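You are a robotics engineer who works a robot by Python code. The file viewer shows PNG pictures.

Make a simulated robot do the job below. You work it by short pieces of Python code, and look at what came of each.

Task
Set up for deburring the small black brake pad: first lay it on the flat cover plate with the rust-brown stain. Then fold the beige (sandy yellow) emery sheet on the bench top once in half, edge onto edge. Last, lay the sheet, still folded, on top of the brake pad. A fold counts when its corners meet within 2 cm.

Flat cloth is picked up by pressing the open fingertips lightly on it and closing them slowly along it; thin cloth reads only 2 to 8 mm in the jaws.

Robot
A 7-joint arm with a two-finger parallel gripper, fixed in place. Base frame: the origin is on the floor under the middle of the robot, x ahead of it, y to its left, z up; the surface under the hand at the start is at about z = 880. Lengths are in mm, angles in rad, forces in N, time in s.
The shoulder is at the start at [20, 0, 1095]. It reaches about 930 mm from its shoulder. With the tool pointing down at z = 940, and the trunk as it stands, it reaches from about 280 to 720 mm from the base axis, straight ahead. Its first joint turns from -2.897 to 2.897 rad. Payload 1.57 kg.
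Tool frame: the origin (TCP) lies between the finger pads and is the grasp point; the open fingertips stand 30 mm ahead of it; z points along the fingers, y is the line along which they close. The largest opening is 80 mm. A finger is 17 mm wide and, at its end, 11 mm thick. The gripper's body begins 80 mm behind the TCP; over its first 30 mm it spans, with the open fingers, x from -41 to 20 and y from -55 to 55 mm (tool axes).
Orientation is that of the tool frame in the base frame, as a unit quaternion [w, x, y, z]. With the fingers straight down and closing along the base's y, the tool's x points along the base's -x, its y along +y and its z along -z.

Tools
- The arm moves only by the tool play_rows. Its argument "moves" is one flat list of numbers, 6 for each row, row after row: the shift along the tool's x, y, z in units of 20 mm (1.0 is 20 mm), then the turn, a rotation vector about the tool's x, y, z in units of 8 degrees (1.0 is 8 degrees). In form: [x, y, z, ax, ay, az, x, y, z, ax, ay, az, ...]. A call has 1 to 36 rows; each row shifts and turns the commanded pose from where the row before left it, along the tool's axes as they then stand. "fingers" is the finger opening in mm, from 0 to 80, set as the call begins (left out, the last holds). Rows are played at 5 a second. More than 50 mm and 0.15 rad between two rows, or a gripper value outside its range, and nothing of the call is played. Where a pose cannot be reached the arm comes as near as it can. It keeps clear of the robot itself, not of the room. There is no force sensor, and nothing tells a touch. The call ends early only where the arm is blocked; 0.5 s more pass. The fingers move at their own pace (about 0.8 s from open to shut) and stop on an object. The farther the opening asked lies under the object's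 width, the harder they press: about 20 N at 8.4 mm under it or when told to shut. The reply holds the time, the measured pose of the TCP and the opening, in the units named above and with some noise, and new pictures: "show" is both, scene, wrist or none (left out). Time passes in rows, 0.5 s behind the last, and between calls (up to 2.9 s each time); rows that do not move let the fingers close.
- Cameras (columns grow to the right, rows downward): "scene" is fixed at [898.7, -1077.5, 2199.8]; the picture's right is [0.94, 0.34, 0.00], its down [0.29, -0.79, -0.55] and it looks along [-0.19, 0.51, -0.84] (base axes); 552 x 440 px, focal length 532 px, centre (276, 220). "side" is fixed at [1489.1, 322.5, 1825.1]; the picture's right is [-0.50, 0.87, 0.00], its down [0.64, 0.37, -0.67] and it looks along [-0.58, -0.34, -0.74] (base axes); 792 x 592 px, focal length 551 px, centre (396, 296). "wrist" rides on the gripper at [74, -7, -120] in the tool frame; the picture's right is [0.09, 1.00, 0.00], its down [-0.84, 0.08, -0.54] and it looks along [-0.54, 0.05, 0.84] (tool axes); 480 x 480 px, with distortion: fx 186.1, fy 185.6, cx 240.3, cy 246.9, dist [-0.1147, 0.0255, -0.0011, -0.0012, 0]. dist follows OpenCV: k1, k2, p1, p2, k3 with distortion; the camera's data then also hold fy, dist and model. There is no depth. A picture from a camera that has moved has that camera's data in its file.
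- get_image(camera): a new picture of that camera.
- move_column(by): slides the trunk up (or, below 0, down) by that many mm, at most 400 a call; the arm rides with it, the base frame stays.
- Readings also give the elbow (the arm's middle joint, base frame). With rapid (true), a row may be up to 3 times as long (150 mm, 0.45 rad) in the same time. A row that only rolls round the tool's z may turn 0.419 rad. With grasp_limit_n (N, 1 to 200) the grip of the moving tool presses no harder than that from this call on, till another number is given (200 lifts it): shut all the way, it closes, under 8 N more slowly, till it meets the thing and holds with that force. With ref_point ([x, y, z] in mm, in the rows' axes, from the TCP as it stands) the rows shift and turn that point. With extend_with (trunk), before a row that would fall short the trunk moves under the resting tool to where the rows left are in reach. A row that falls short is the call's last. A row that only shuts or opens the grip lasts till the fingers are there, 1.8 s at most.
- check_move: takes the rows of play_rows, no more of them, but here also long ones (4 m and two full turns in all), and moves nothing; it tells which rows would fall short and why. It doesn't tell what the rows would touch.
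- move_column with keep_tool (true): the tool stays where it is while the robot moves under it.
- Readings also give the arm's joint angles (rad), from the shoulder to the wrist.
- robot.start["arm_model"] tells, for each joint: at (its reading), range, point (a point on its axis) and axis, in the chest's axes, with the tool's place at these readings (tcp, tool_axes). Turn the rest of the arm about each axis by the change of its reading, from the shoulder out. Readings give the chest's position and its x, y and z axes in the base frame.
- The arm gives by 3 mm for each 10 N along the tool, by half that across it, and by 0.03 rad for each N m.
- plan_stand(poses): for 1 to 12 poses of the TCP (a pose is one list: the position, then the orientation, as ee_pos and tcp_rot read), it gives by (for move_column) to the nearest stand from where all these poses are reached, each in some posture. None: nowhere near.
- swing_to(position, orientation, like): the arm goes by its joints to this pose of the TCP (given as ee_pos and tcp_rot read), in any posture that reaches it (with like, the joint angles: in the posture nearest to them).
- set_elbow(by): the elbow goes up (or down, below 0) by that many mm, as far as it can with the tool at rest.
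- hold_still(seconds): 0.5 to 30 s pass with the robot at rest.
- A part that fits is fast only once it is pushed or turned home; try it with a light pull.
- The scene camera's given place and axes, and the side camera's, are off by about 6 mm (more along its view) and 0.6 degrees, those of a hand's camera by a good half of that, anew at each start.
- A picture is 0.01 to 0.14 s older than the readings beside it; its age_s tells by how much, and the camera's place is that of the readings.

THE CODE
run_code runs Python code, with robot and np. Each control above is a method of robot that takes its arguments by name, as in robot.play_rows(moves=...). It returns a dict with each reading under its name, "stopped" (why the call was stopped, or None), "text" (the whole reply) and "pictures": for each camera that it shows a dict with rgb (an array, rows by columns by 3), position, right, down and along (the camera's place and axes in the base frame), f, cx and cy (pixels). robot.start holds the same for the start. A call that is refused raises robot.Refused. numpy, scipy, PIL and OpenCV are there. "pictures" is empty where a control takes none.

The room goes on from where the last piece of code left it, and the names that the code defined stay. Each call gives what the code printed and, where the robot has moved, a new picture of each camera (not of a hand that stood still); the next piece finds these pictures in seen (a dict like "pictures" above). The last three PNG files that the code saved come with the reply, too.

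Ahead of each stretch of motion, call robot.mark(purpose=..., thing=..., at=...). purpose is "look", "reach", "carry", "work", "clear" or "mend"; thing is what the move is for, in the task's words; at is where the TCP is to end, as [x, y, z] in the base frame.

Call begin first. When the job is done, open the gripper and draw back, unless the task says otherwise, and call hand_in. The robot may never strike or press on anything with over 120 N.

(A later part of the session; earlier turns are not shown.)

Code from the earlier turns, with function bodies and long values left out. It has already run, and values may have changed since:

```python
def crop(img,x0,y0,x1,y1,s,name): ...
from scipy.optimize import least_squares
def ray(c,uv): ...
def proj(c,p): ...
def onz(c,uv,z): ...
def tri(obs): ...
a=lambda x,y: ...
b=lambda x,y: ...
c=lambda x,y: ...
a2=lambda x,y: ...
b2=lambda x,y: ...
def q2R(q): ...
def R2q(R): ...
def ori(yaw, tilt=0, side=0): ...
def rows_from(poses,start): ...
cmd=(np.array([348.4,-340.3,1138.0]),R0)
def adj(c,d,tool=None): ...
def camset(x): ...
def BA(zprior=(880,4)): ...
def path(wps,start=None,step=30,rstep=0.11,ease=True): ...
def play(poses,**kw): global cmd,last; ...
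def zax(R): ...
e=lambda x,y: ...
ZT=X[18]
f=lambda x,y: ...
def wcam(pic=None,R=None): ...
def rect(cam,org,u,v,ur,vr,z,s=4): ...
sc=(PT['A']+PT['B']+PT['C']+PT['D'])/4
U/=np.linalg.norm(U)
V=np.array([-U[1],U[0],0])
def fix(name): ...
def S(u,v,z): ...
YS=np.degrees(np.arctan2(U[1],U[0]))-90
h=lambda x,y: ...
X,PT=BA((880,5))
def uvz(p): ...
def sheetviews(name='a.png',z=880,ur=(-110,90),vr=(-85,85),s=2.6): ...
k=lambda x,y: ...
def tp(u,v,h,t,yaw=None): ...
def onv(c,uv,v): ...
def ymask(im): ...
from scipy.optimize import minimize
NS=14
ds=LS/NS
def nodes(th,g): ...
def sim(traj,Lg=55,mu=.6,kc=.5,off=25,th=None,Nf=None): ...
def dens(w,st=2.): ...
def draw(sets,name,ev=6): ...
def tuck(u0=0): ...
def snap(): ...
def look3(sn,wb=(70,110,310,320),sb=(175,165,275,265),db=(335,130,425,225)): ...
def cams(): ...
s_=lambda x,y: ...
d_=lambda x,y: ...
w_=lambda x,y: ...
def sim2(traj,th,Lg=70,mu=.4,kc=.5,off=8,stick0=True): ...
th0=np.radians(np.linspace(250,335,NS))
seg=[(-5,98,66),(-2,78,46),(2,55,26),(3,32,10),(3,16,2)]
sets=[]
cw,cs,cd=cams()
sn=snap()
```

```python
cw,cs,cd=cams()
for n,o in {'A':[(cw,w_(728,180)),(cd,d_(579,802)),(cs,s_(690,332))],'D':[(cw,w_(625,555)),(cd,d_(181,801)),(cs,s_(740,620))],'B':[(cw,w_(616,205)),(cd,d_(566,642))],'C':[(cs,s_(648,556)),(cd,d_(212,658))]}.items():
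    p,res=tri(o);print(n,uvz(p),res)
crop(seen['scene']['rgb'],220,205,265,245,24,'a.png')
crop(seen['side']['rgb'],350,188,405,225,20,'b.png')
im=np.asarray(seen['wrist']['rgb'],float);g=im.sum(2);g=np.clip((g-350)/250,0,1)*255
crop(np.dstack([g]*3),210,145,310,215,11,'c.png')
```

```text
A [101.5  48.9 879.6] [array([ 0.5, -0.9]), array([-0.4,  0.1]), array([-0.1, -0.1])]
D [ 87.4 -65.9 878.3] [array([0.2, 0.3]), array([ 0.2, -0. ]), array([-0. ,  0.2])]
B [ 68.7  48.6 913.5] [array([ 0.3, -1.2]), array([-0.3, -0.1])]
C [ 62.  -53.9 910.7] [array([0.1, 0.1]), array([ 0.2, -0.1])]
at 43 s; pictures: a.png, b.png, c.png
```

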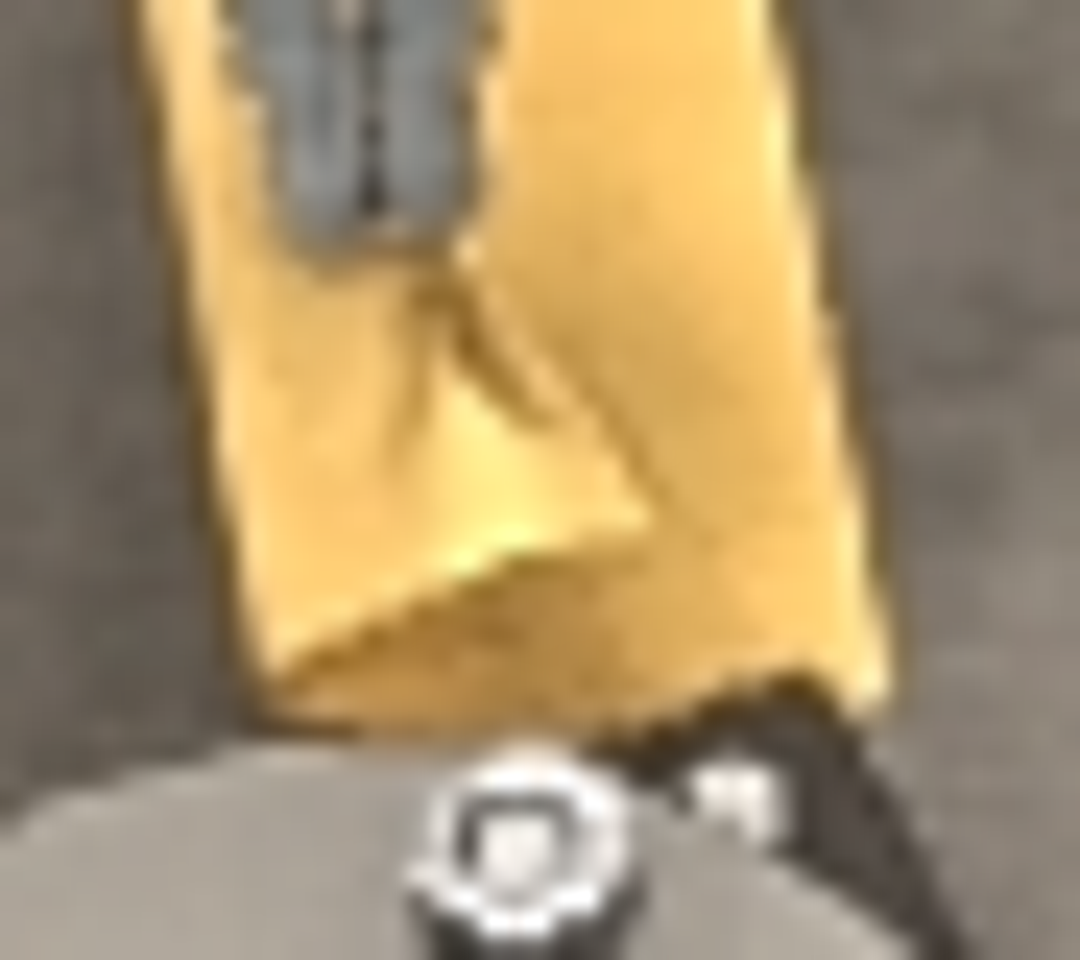

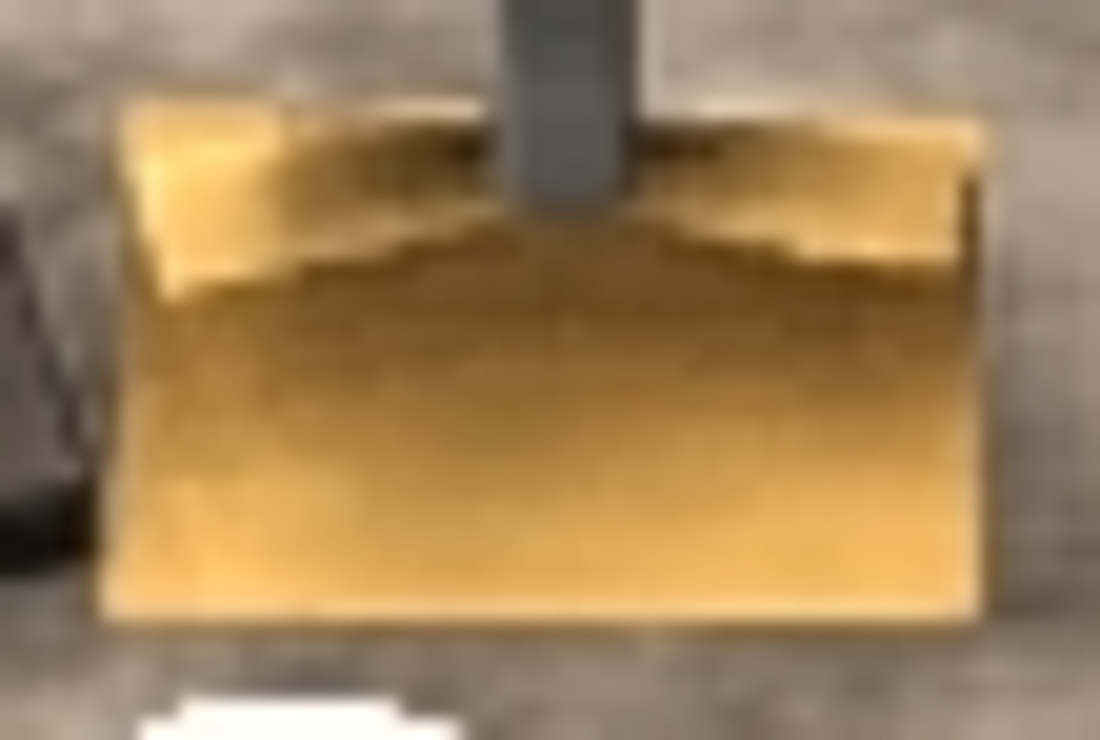

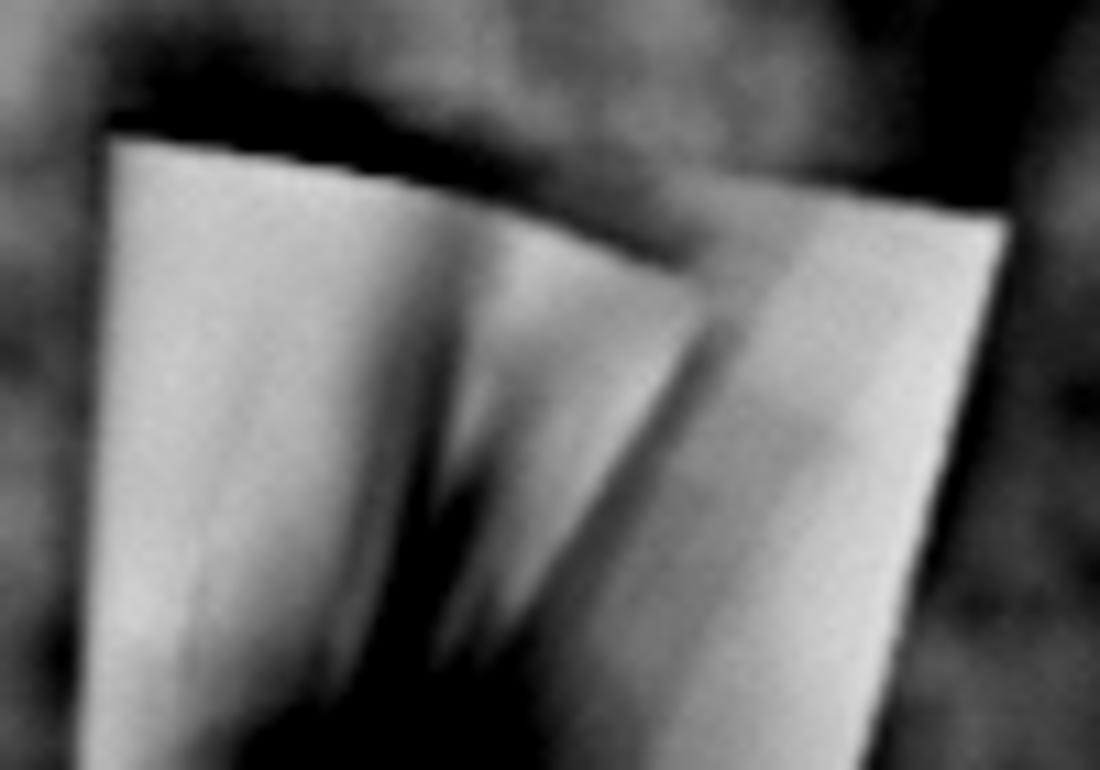

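```python
z_=lambda x,y:(220+x/24-.5,205+y/24-.5)
print([onv(cs,z_(*p),-56).round(0).tolist() for p in [(650,522),(520,555),(400,615),(300,670),(260,695),(345,732)]])
robot.mark(purpose='mend',thing='beige emery sheet',at=[float(v) for v in tp(40,8,80,0)[0]])
r=play(path([tp(40,8,80,0,YS-5)],step=12))
sn=snap();look3(sn,wb=(120,120,340,320))
```

```text
[[62.0, -56.0, 915.0], [46.0, -56.0, 915.0], [30.0, -56.0, 909.0], [18.0, -56.0, 902.0], [12.0, -56.0, 899.0], [22.0, -56.0, 886.0]]
t 45.1 pos [477.9, -303.5, 988.9] err [-0.3 -1.  -1.1] [-0.2 -0.  -0.1] open 2.0 stopped None q [0.469, 0.642, -0.168, 1.487, 0.117, 1.018, 0.36]
at 45 s; pictures: scene, wrist, side, a.png, b.png, c.png
```

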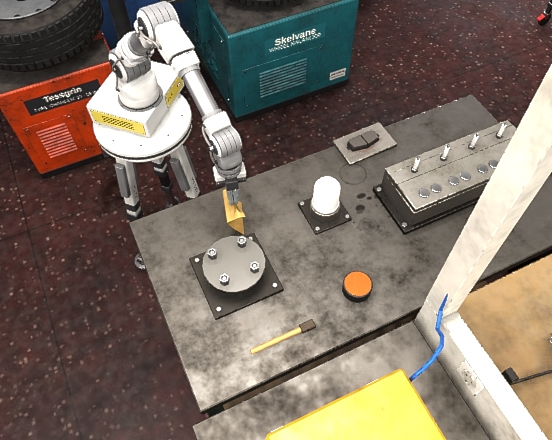

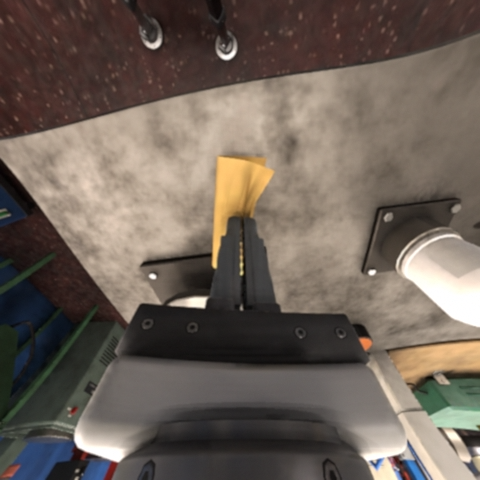

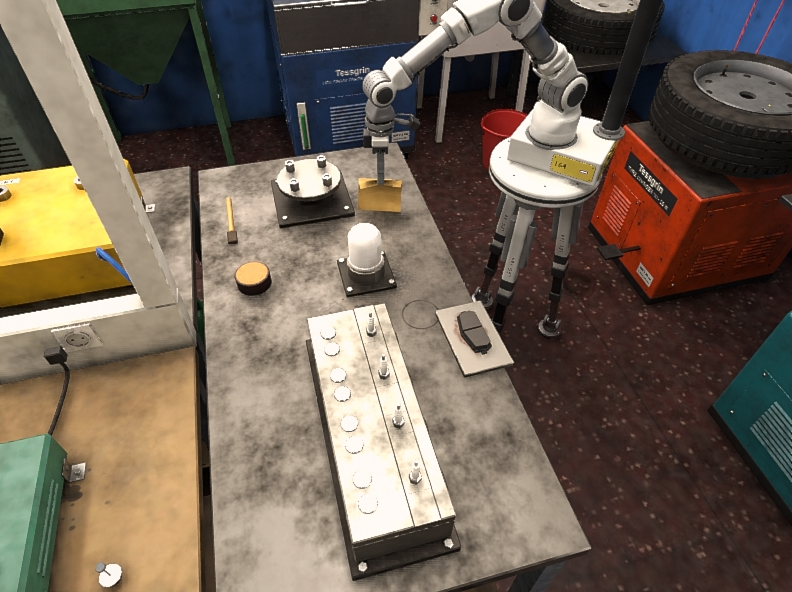

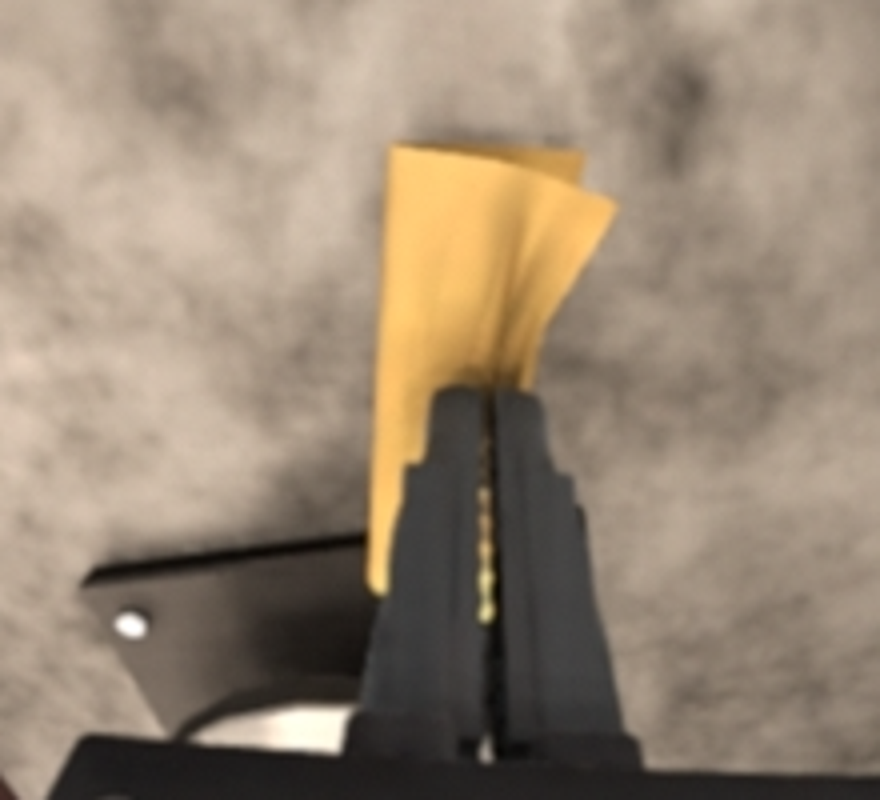

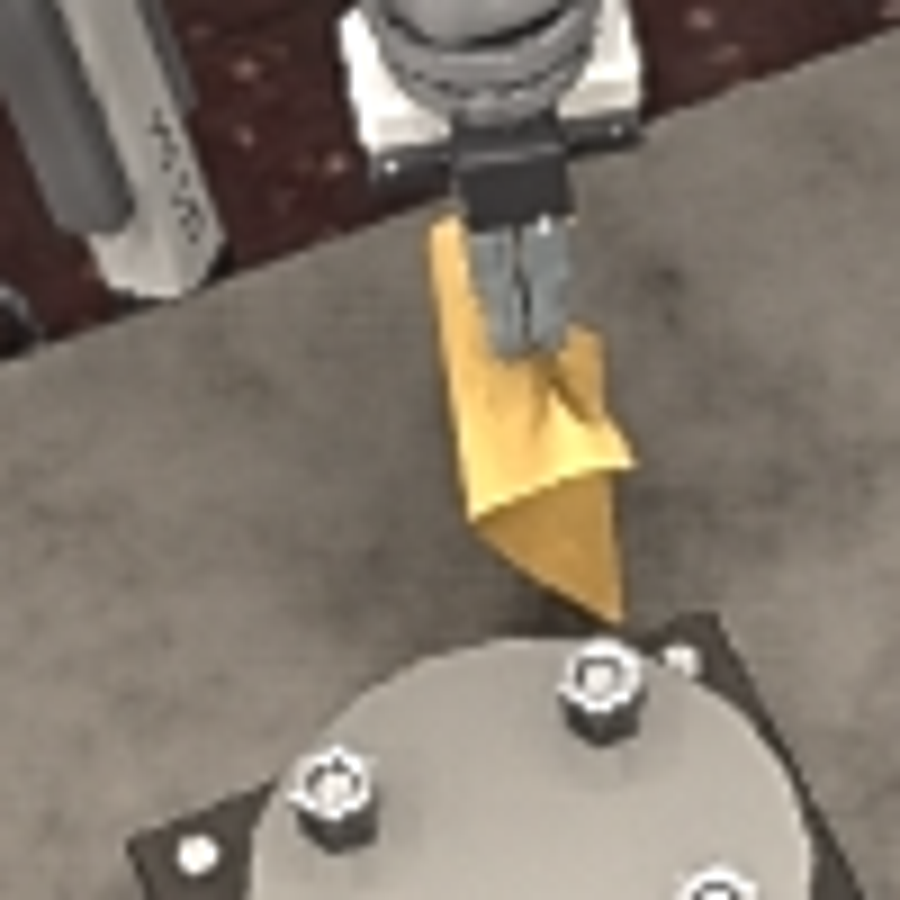

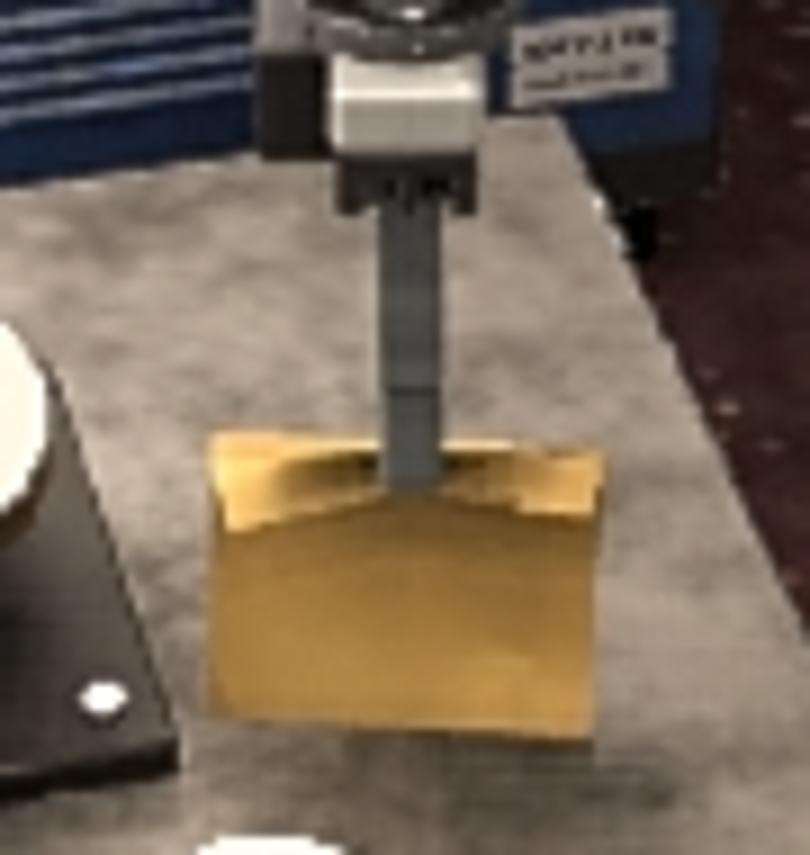

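```python
cw,cs,cd=cams()
for n,o in {'A':[(cw,w_(584,150)),(cd,d_(591,744)),(cs,s_(600,330))],'D':[(cd,d_(211,716)),(cs,s_(624,624))],'B':[(cw,w_(618,205)),(cd,d_(590,519))],'C':[(cs,s_(636,464)),(cd,d_(226,531))],
 'Knear':[(cw,w_(392,146)),(cs,s_(431,225)),(cd,d_(603,455))],'Kfar':[(cw,w_(368,585)),(cs,s_(472,520)),(cd,d_(209,440))]}.items():
    p,res=tri(o);print(n,uvz(p),res)
print([onv(cs,s_(*p),-49).round(0).tolist() for p in [(636,464),(570,475),(520,497),(472,520),(510,558),(560,592),(624,624)]])
crop(seen['scene']['rgb'],215,185,260,240,18,'a.png')
crop(seen['side']['rgb'],350,172,410,220,18,'b.png')
```

```text
A [ 71.9  57.1 878.4] [array([ 1.7, -0.9]), array([ 0.1, -0.4]), array([-0.3,  0.6])]
D [ 51.  -55.9 879.5] [array([-0.2,  0.2]), array([-0.1, -0.2])]
B [ 67.9  55.4 956.6] [array([ 0.3, -1. ]), array([-0.3, -0. ])]
C [ 62.1 -48.1 955.8] [array([0.1, 0.1]), array([ 0.1, -0. ])]
Knear [ 22.8  65.6 947. ] [array([ 1.3, -1.1]), array([0. , 0.5]), array([ 0.1, -0.5])]
Kfar [  8.2 -49.5 949.2] [array([0.5, 0.1]), array([-0.1,  0.2]), array([ 0.2, -0.2])]
[[62.0, -49.0, 958.0], [41.0, -49.0, 961.0], [24.0, -49.0, 955.0], [9.0, -49.0, 949.0], [19.0, -49.0, 923.0], [33.0, -49.0, 896.0], [52.0, -49.0, 867.0]]
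at 45 s; pictures: a.png, b.png
```

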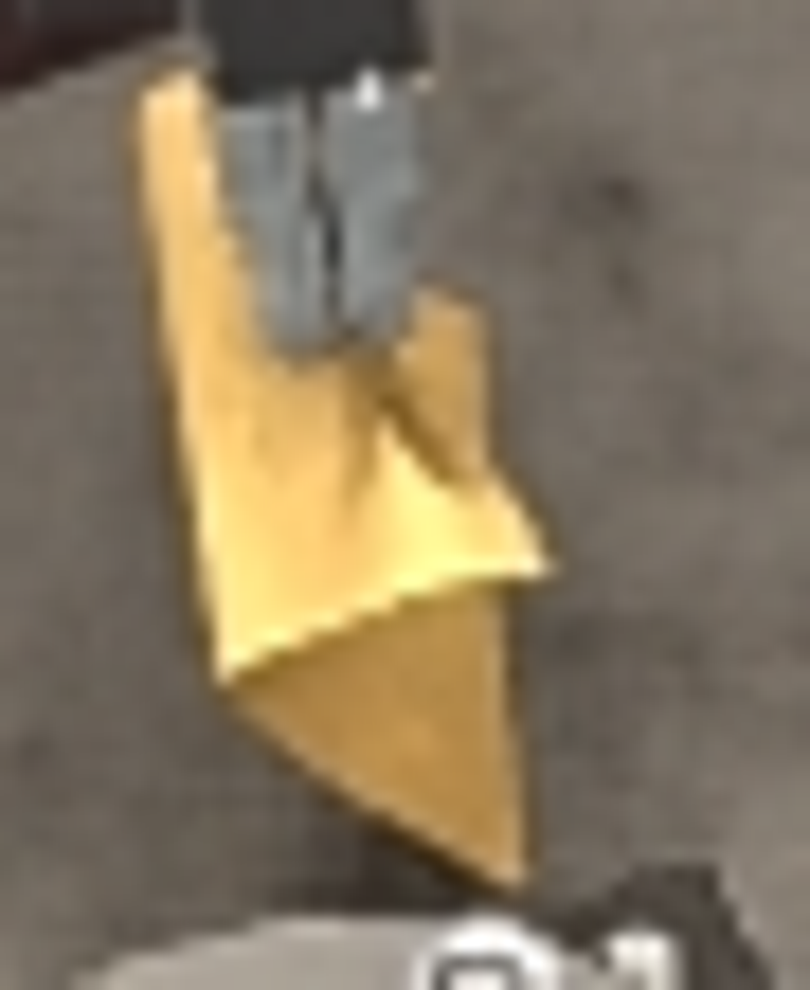

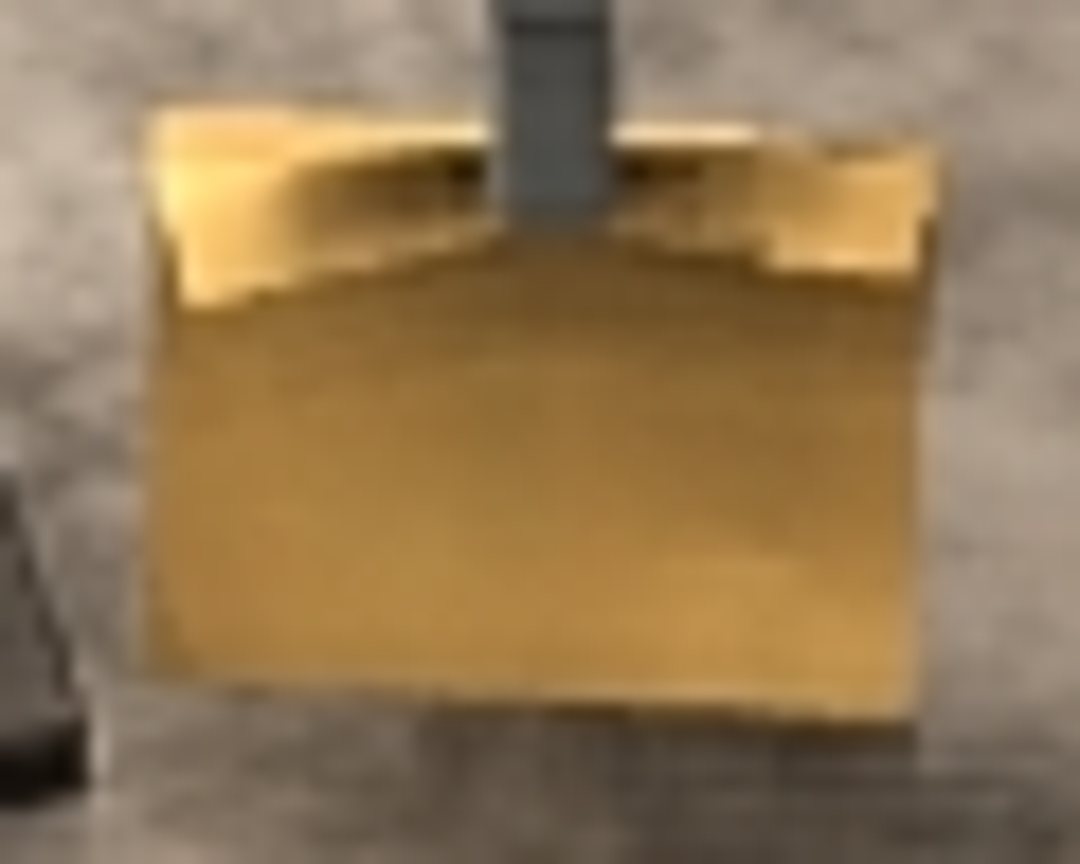

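```python
C=camset(X)
K1=onz(C['W5'],h(920,790),ZT);K2=onz(C['W5'],h(36,826),ZT);print(K1,K2)
print(onz(cw,w_(95,569),ZT),onz(cw,w_(364,535),ZT))
for z in (887,889,891): print(z,onz(C['W5'],h(925,822),z),onz(C['W5'],h(12,862),z))
# disc rim from the first pictures
for z in (950,960): 
    rim=np.array([onz(C['S'],a(*p),z)[:2] for p in [(436,570),(620,398),(811,545),(625,731),(490,685),(770,665)]]+[onz(C['D'],b(*p),z)[:2] for p in [(103,295),(290,173),(484,280),(290,408)]])
    s=least_squares(lambda x:np.linalg.norm(rim-x[:2],axis=1)-x[2],[553,-480,80]);print(z,s.x,s.fun)
```

```text
[ 552.8 -341.4  878.8] [ 412.1 -483.3  878.8]
[ 413.3 -483.1  878.8] [ 494.2 -401.6  878.8]
887 [ 554.4 -342.4  887. ] [ 412.7 -487.7  887. ]
889 [ 553.1 -341.3  889. ] [ 413. -485.  889.]
891 [ 551.8 -340.2  891. ] [ 413.3 -482.2  891. ]
950 [ 551.9 -480.8   84.4] [-2.2 -0.1  0.  -0.8 -2.5  0.5 -0.1  5.5 -1.1  0.8]
960 [ 557.7 -479.7   84.3] [ 2.4 -4.7 -5.6  3.   3.5 -0.9 -4.5 -4.2  2.3  8.7]
at 45 s; pictures: none, as the robot has not moved
```

```python
sc0,U0,V0,YS0=sc.copy(),U.copy(),V.copy(),YS
w1=tp(36,6,94,0,YS-18)
sc=np.array([482.6,-412.3,879.]);aw=np.radians(45.3);V=np.array([np.cos(aw),np.sin(aw),0]);U=np.array([V[1],-V[0],0]);YS=45.3-180
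print(uvz(w1[0]))
wps=[w1,tp(-72,45,94,0,YS+25),tp(-45,20,90,0,YS+3)]
ps=path(wps,step=14,rstep=.11);print(len(ps),robot.check_move(moves=rows_from(ps,cmd))['text'])
robot.mark(purpose='mend',thing='beige emery sheet',at=[float(v) for v in wps[-1][0]])
r=play(ps)
sn=snap();look3(sn,wb=(140,120,360,320),sb=(185,175,265,255),db=(335,140,415,220))
```

```text
[ -79.1   70.7 1004. ]
14 every row is in reach
t 48.4 pos [465.0, -366.0, 999.3] err [ 0.3  0.4 -0.7] [-0.1 -0.2  0.4] open 1.5 stopped None q [0.414, 0.742, -0.456, 1.342, 0.335, 1.133, 1.388]
at 49 s; pictures: scene, wrist, side, a.png, b.png, c.png
```

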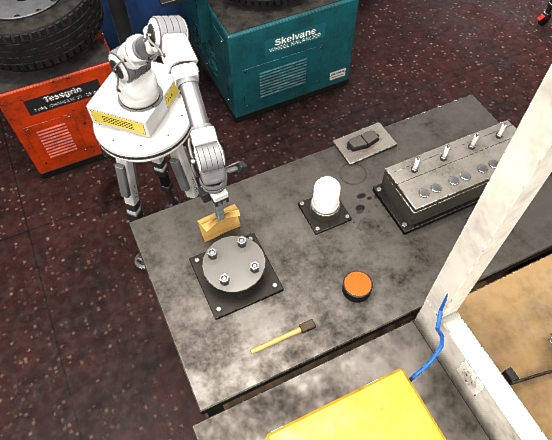

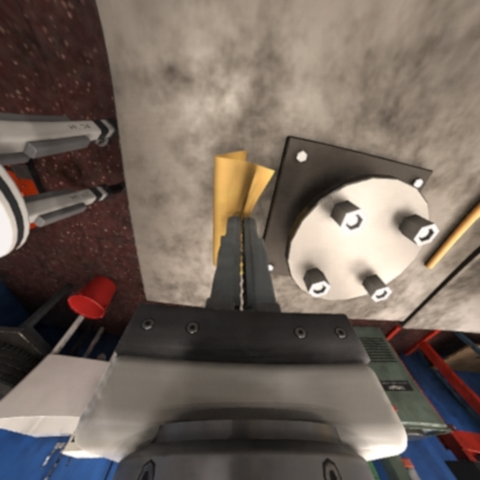

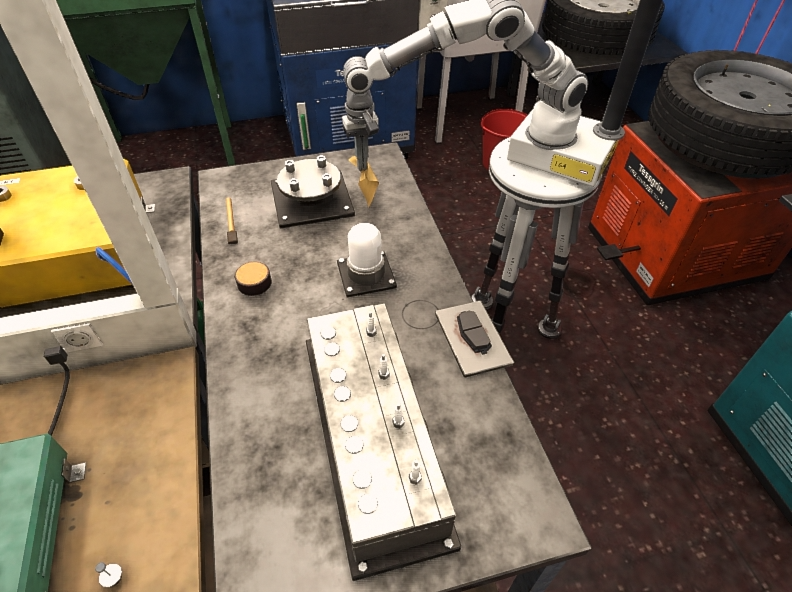

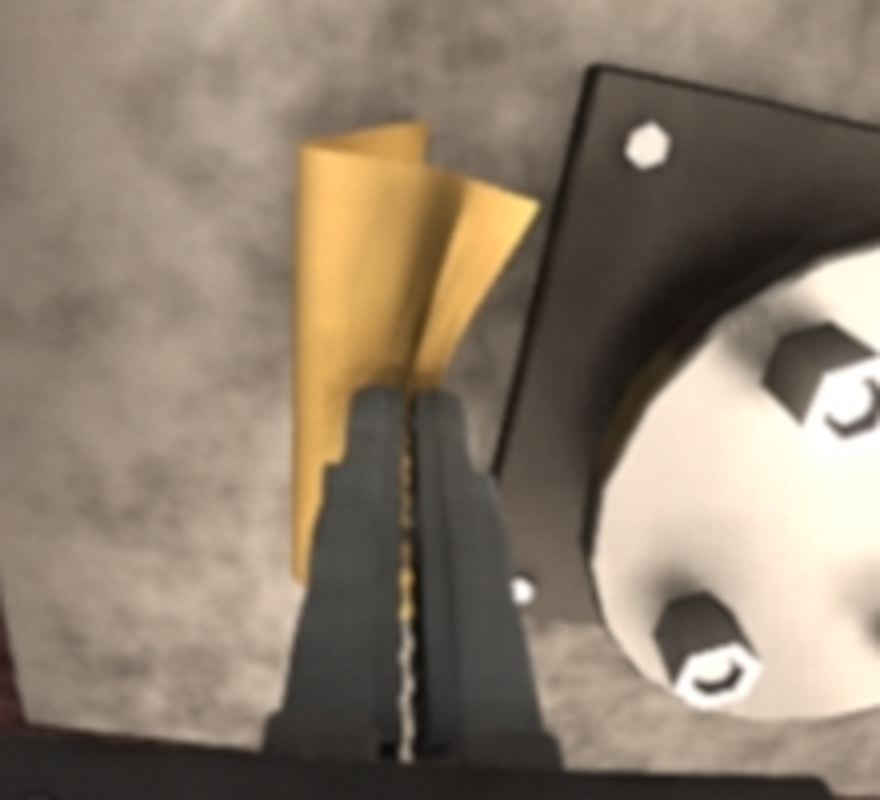

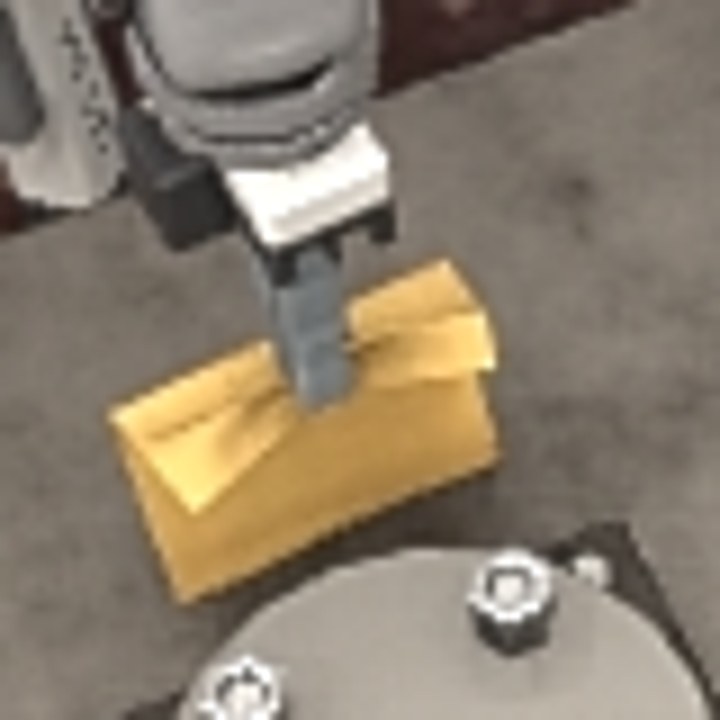

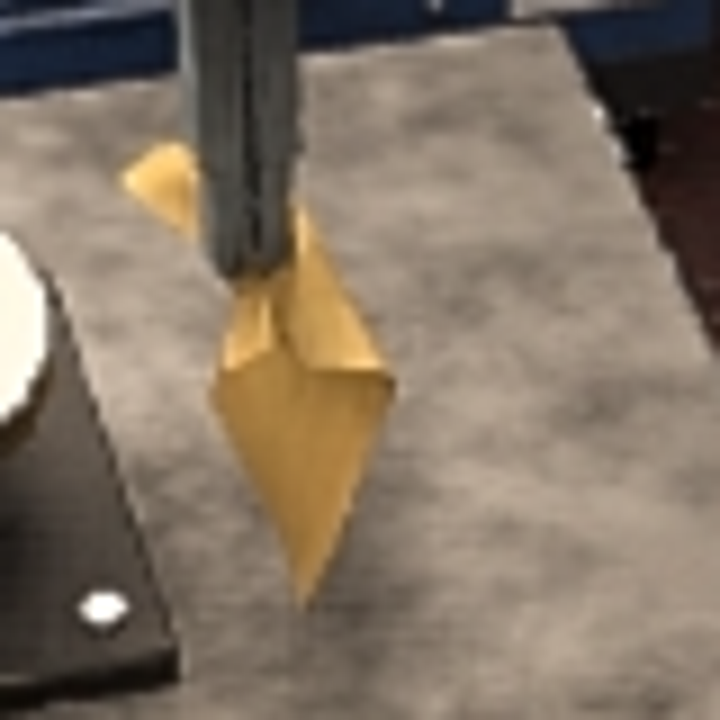

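```python
cw,cs,cd=cams()
def mk(b,s): return lambda x,y:(b[0]+x/s-.5,b[1]+y/s-.5)
w_,s_,d_=mk((140,120),4),mk((185,175),9),mk((335,140),9)
for n,o in {'A':[(cw,w_(426,121)),(cd,d_(305,612)),(cs,s_(498,457))],'B':[(cw,w_(542,204)),(cd,d_(222,372)),(cs,s_(494,368))],'C':[(cs,s_(196,516)),(cd,d_(119,180))],
 'Knear':[(cw,w_(299,145)),(cs,s_(446,260)),(cd,d_(396,378))],'Kfar':[(cw,w_(294,578)),(cs,s_(109,413))],'apex':[(cw,w_(465,180)),(cd,d_(278,345)),(cs,s_(486,312))]}.items():
    p,res=tri(o);print(n,uvz(p),res)
print('D',uvz(onz(cs,s_(182,604),888)))
print('wall',uvz(onz(cw,w_(588,68),ZT)),uvz(onz(cw,w_(493,475),ZT)))
crop(seen['side']['rgb'],345,152,385,212,18,'a.png')
crop(seen['scene']['rgb'],194,200,244,245,20,'b.png')
```

```text
A [-45.9  77.3 880.5] [array([0.5, 0.3]), array([ 0.4, -0.1]), array([0.1, 0.1])]
B [-24.3  72.  967.2] [array([0.4, 0.3]), array([0. , 0.2]), array([-0.1, -0.2])]
C [-15.  -30.8 966.4] [array([-0.2, -0.2]), array([-0.2,  0.2])]
Knear [-74.3  75.7 958.7] [array([ 0.3, -0.8]), array([-0.3, -0.2]), array([-0.2,  0.1])]
Kfar [-68.1 -39.7 954.7] [array([-0.2,  0.1]), array([0.1, 0.1])]
apex [-40.4  75.7 975.6] [array([ 1.7, -0.1]), array([0. , 0.4]), array([-0.5, -0.4])]
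D [-34.7 -37.3 888. ]
wall [ -2.   99.4 878.8] [ -1.7 -39.8 878.8]
at 49 s; pictures: a.png, b.png
```

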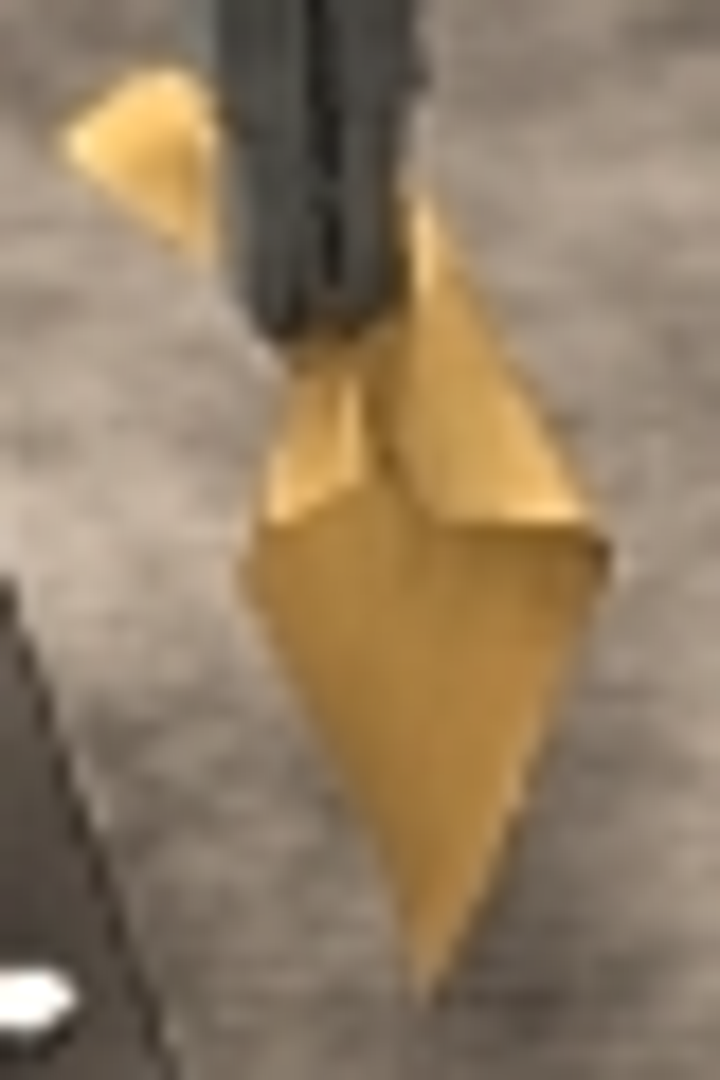

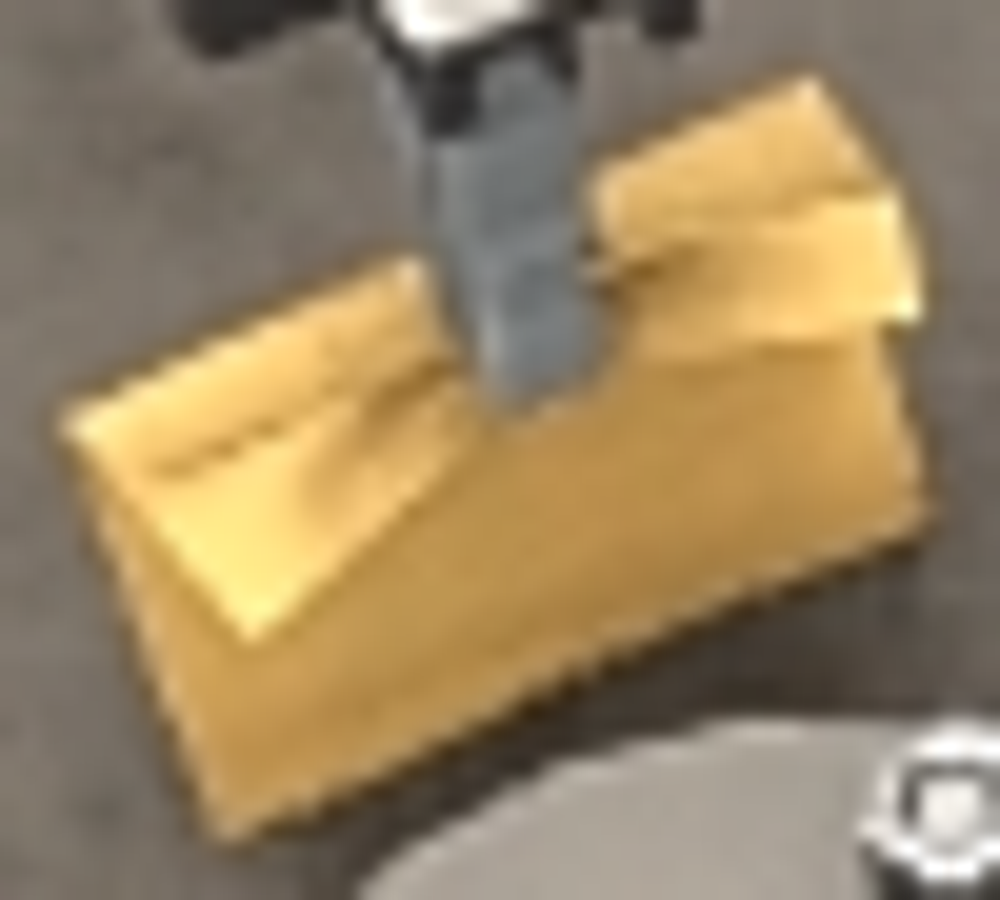

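```python
NS=16;LS=112.;ds=LS/NS
class Sh:
    def __init__(s,Lg=70,mu=.32,kc=.5,off=8,ky=1/14.,hard=0.0):
        s.__dict__.update(Lg=Lg,mu=mu,kc=kc,off=off,ky=ky,hard=hard);s.th=np.radians(np.linspace(250,335,NS));s.ph=np.zeros(NS-1);s.prev=None;s.wall=None
        s.Nf=np.zeros(NS);s.Nf[-1]=Lg**3/ds/10
    def copy(s):
        import copy;return copy.deepcopy(s)
    def run(s,traj):
        kb=s.Lg**3/ds;kn=kb/8;ty=s.ky*ds;out=[];mu=s.mu
        for (u,hh,t) in traj:
            g=np.array([u,hh]);t0=np.pi+np.radians(t+s.off)
            if s.prev is None: s.prev=nodes(s.th,g)[:,0]
            for it in range(3):
                def E(x):
                    p=nodes(x,g);d=np.diff(x)-s.ph;dc=np.clip(d,-ty,ty);pen=np.minimum(p[:,1],0);sl=p[:,0]-s.prev;rt=np.sqrt(sl**2+.001)
                    e=kb*(dc@(d-.5*dc))+.5*s.hard*kb*(np.diff(x)@np.diff(x))+.5*s.kc*kb*(x[0]-t0)**2+ds*p[:,1].sum()+.5*kn*(pen@pen)+mu*(s.Nf@rt)
                    gp=np.c_[mu*s.Nf*sl/rt,ds+kn*pen]
                    if s.wall is not None:
                        w=max(p[-1,0]-s.wall,0);e+=.5*kn*w*w;gp[-1,0]+=kn*w
                    cs_=np.cumsum(gp[::-1],0)[::-1];m=kb*dc+s.hard*kb*np.diff(x)
                    gr=ds*(-np.sin(x)*cs_[:,0]+np.cos(x)*cs_[:,1]);gr[1:]+=m;gr[:-1]-=m;gr[0]+=s.kc*kb*(x[0]-t0)
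                    return e/kb,gr/kb
                s.th=minimize(E,s.th,jac=True,method='BFGS',options={'gtol':1e-5}).x
                s.Nf=.4*s.Nf+.6*(-kn*np.minimum(nodes(s.th,g)[:,1],0))
            d=np.diff(s.th)-s.ph;s.ph+=d-np.clip(d,-ty,ty)
            p=nodes(s.th,g);s.prev=p[:,0];out.append(np.vstack([g,p]))
        return out
sets=[];mods=[]
for ky,mu,kc in ((1/10,.32,.5),(1/14,.32,.5),(1/20,.32,.5),(1/28,.32,.5),(1/20,.45,.5),(1/28,.45,1)):
    m=Sh(ky=ky,mu=mu,kc=kc);o=[]
    for sg in (seg,[(3,16,2),(36,14,0)],[(36,14,0),(42,36,0)],[(42,36,0),(40,80,0)]): o.append(m.run(dens(sg,2))[-1])
    mods.append(m)
    sets.append((f'ky 1/{1/ky:.0f} mu{mu} edges {[int(p[-1,0]) for p in o]} (60,91,94,61)\nplastic {np.degrees(m.ph).round(0).astype(int).tolist()}',o))
draw(sets,'a.png',1)
```

```text
at 49 s; pictures: a.png
```

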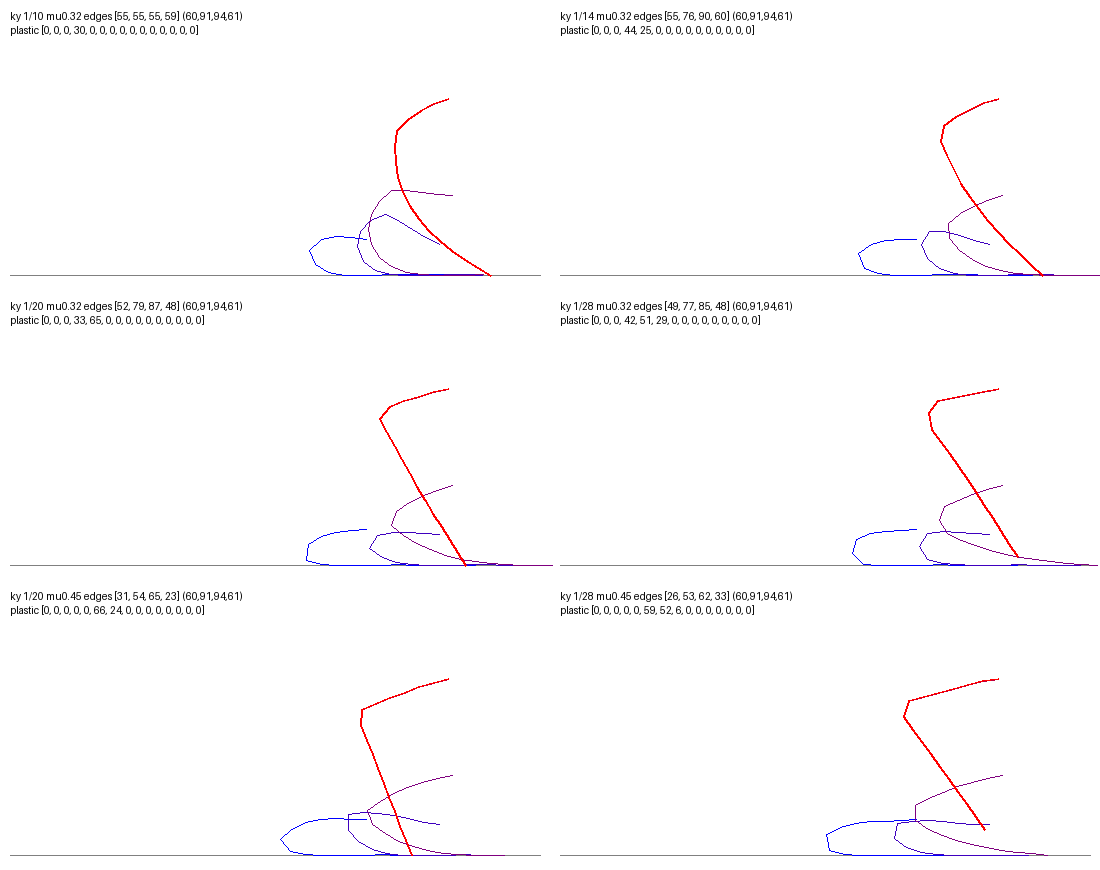

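```python
def mk_model(ky=1/18,ph=None,kc=.5,mu=.3):
    m=Sh(ky=ky,mu=mu,kc=kc);m.ph[:]=0
    for i,v in (ph or {3:75,4:22}).items(): m.ph[i]=np.radians(v)
    m.th=np.radians(190)+np.r_[0,np.cumsum(m.ph)];m.Nf[:]=0;m.wall=-1.5;return m
def free(m):
    th=np.r_[0,np.cumsum(m.ph[::-1])]+np.pi;th=np.pi-np.r_[0,np.cumsum(m.ph[::-1])]
    p=np.vstack([[0,0],np.cumsum(ds*np.c_[np.cos(th),np.sin(th)],0)]);return np.vstack([p,p[-1]+26*np.array([np.cos(th[-1]),np.sin(th[-1])])])
paths={'direct':[(-45,90,0),(-30,60,0),(-26,30,0),(-26,3,0)],
'low roll':[(-45,90,0),(-45,50,0),(-55,12,0),(-26,6,0),(-26,3,0)],
'tilt+20':[(-45,90,0),(-36,55,10),(-40,20,20),(-26,12,20),(-26,5,10)],
'tilt+35':[(-45,90,0),(-34,55,20),(-30,30,35),(-26,10,35)],
'over':[(-45,90,0),(-30,60,0),(-20,30,10),(-20,4,10)],
'tilt-15':[(-45,90,0),(-30,60,0),(-26,30,-10),(-26,4,-15)]}
sets=[]
for n,w in paths.items():
    m=mk_model();o=m.run(dens(w,2));fr=free(m)
    sets.append((f'{n} edge {o[-1][-1].round(0)} sum {np.degrees(m.ph.sum()):.0f} free end {fr[-1].round(0)}\nplastic {np.degrees(m.ph).round(0).astype(int).tolist()}',o[::6]+[fr+[80,0]]+o[-1:]))
draw(sets,'a.png',1)
```

```text
at 49 s; pictures: a.png
```

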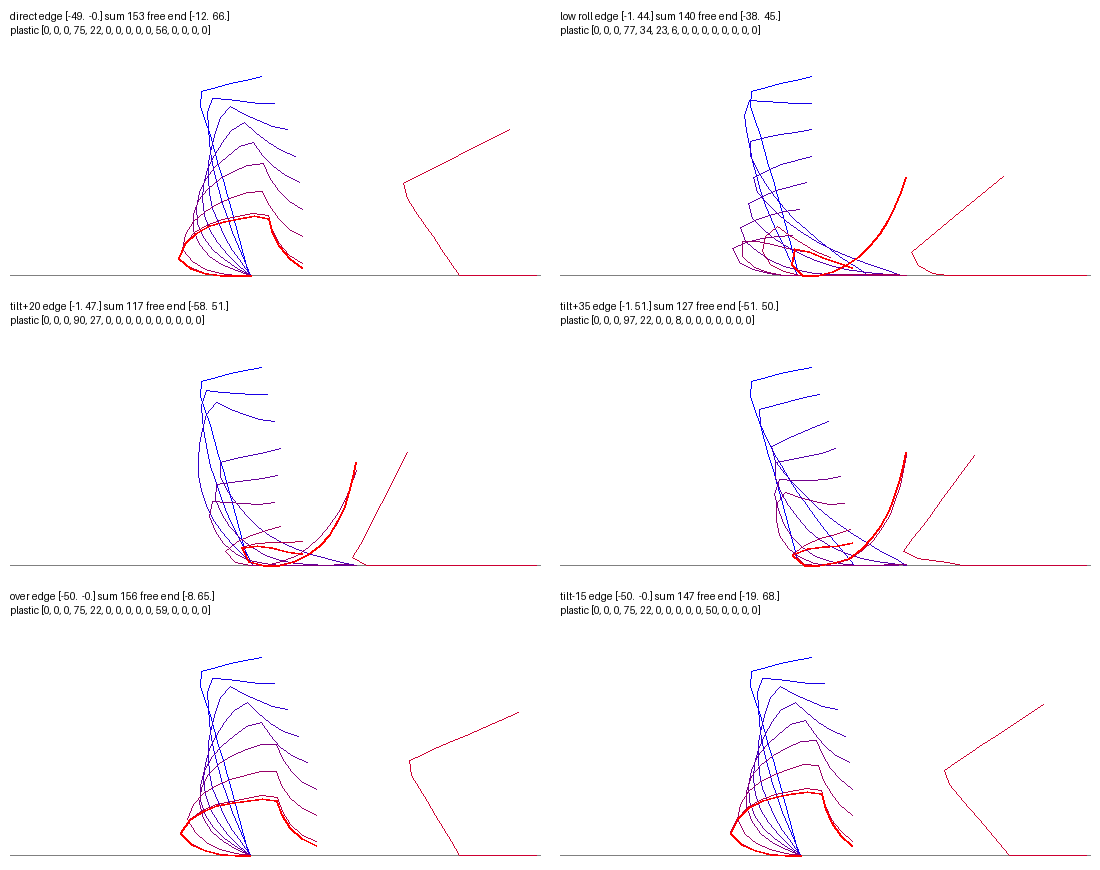

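```python
def run2(s,traj):
    kb=s.Lg**3/ds;kn=kb/8;ty=s.ky*ds;out=[];mu=s.mu
    if not hasattr(s,'Nw'): s.Nw=0;s.pz=None
    low=np.arange(NS)>=7
    for (u,hh,t) in traj:
        g=np.array([u,hh]);t0=np.pi+np.radians(t+s.off)
        if s.prev is None: s.prev=nodes(s.th,g)[:,0]
        if s.pz is None: s.pz=nodes(s.th,g)[-1,1]
        for it in range(3):
            def E(x):
                p=nodes(x,g);d=np.diff(x)-s.ph;dc=np.clip(d,-ty,ty);pen=np.minimum(p[:,1],0);sl=p[:,0]-s.prev;rt=np.sqrt(sl**2+.001)
                e=kb*(dc@(d-.5*dc))+.5*s.kc*kb*(x[0]-t0)**2+ds*p[:,1].sum()+.5*kn*(pen@pen)+mu*(s.Nf@rt)
                gp=np.c_[mu*s.Nf*sl/rt,ds+kn*pen]
                w=max(p[-1,0]-s.wall,0);e+=.5*kn*w*w;gp[-1,0]+=kn*w
                sz=p[-1,1]-s.pz;rz=np.sqrt(sz*sz+.001);e+=mu*s.Nw*rz;gp[-1,1]+=mu*s.Nw*sz/rz
                dx=p[:,0]-u;ex=np.maximum(np.abs(dx)-10,0);ov=np.maximum(p[:,1]-(hh-1+ex**2/15),0)*low
                e+=.5*kn*(ov@ov);gp[:,1]+=kn*ov;gp[:,0]-=kn*ov*2*ex/15*np.sign(dx)
                cs_=np.cumsum(gp[::-1],0)[::-1];m=kb*dc
                gr=ds*(-np.sin(x)*cs_[:,0]+np.cos(x)*cs_[:,1]);gr[1:]+=m;gr[:-1]-=m;gr[0]+=s.kc*kb*(x[0]-t0)
                return e/kb,gr/kb
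            s.th=minimize(E,s.th,jac=True,method='BFGS',options={'gtol':1e-5}).x
            p=nodes(s.th,g);s.Nf=.4*s.Nf+.6*(-kn*np.minimum(p[:,1],0));s.Nw=.4*s.Nw+.6*kn*max(p[-1,0]-s.wall,0)
        d=np.diff(s.th)-s.ph;s.ph+=d-np.clip(d,-ty,ty)
        s.prev=p[:,0];s.pz=p[-1,1];out.append(np.vstack([g,p]))
    return out
Sh.run=run2
pre_=[(-45,90,0),(-62,78,0),(-66,50,0)]
paths={'h20':pre_+[(-62,20,0),(-26,18,0),(-26,3,0)],
'h12':pre_+[(-62,12,0),(-26,10,0),(-26,3,0)],
'h6':pre_+[(-62,10,0),(-55,6,0),(-26,5,0),(-26,3,0)],
'h35':pre_+[(-56,38,0),(-26,32,0),(-26,3,0)],
'h14 tilt20':pre_+[(-60,18,15),(-26,12,25),(-26,6,15)],
'h10 over':pre_+[(-62,14,0),(-19,8,0),(-19,3,0)]}
sets=[]
for n,w in paths.items():
    m=mk_model();o=m.run(dens(w,1.5));fr=free(m)
    sets.append((f'{n} edge {o[-1][-1].round(0)} sum {np.degrees(m.ph.sum()):.0f} free end {fr[-1].round(0)}\nplastic {np.degrees(m.ph).round(0).astype(int).tolist()}',o[20::8]+[fr+[80,0]]+o[-1:]))
draw(sets,'a.png',1)
```

```text
at 49 s; pictures: a.png
```

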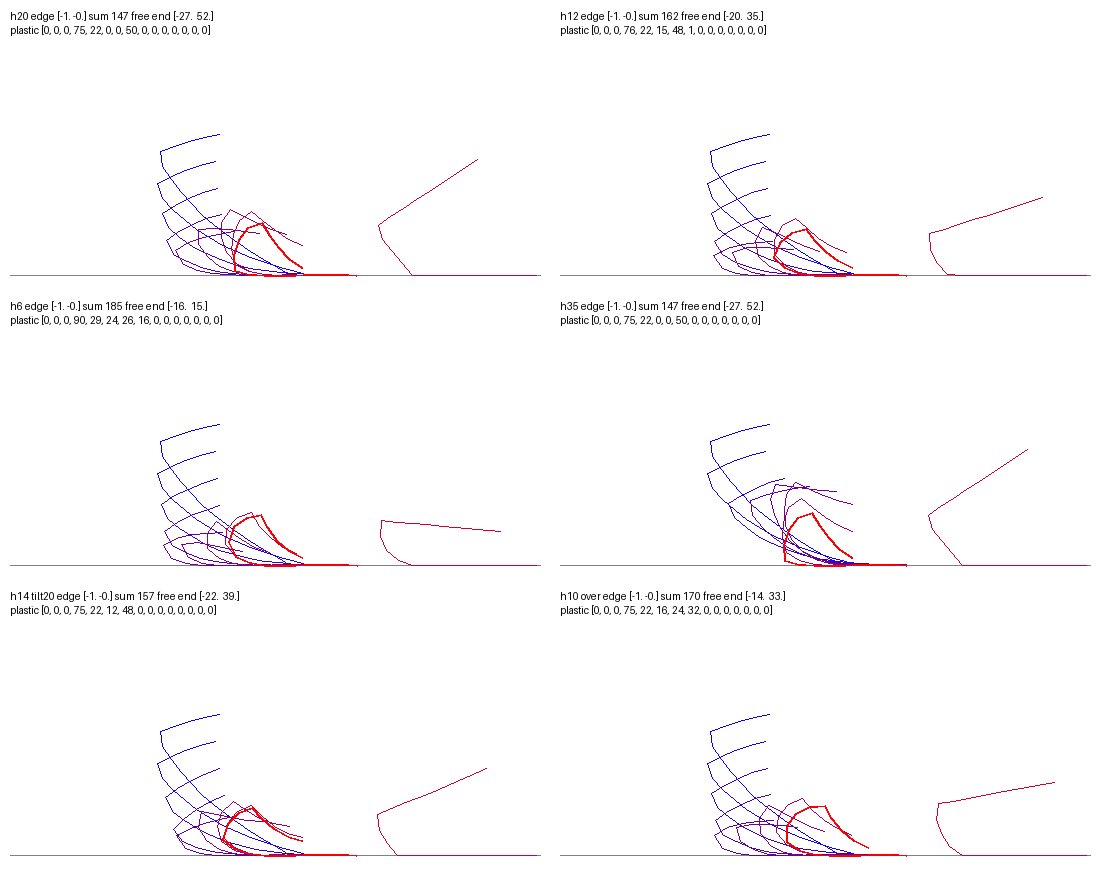

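```python
pre_=[(-45,90,0),(-60,80,0),(-66,52,4)]
paths={'h7 t12':pre_+[(-62,14,10),(-55,7,12),(-27,6,12)],
'h9 t20':pre_+[(-62,16,15),(-55,9,20),(-27,7,20)],
'h12 t15':pre_+[(-62,20,12),(-54,13,15),(-27,10,15),(-27,5,10)],
'h8 t25 over':pre_+[(-62,16,18),(-55,9,25),(-20,8,25)]}
sets=[]
for n,w in paths.items():
  for kc in (3,):
    m=mk_model(kc=kc);o=m.run(dens(w,1.5));fr=free(m)
    sets.append((f'{n} edge {o[-1][-1].round(0)} sum {np.degrees(m.ph.sum()):.0f} free end {fr[-1].round(0)}\nplastic {np.degrees(m.ph).round(0).astype(int).tolist()}',o[20::8]+[fr+[80,0]]+o[-1:]))
draw(sets,'a.png',1)
```

```text
at 49 s; pictures: a.png
```

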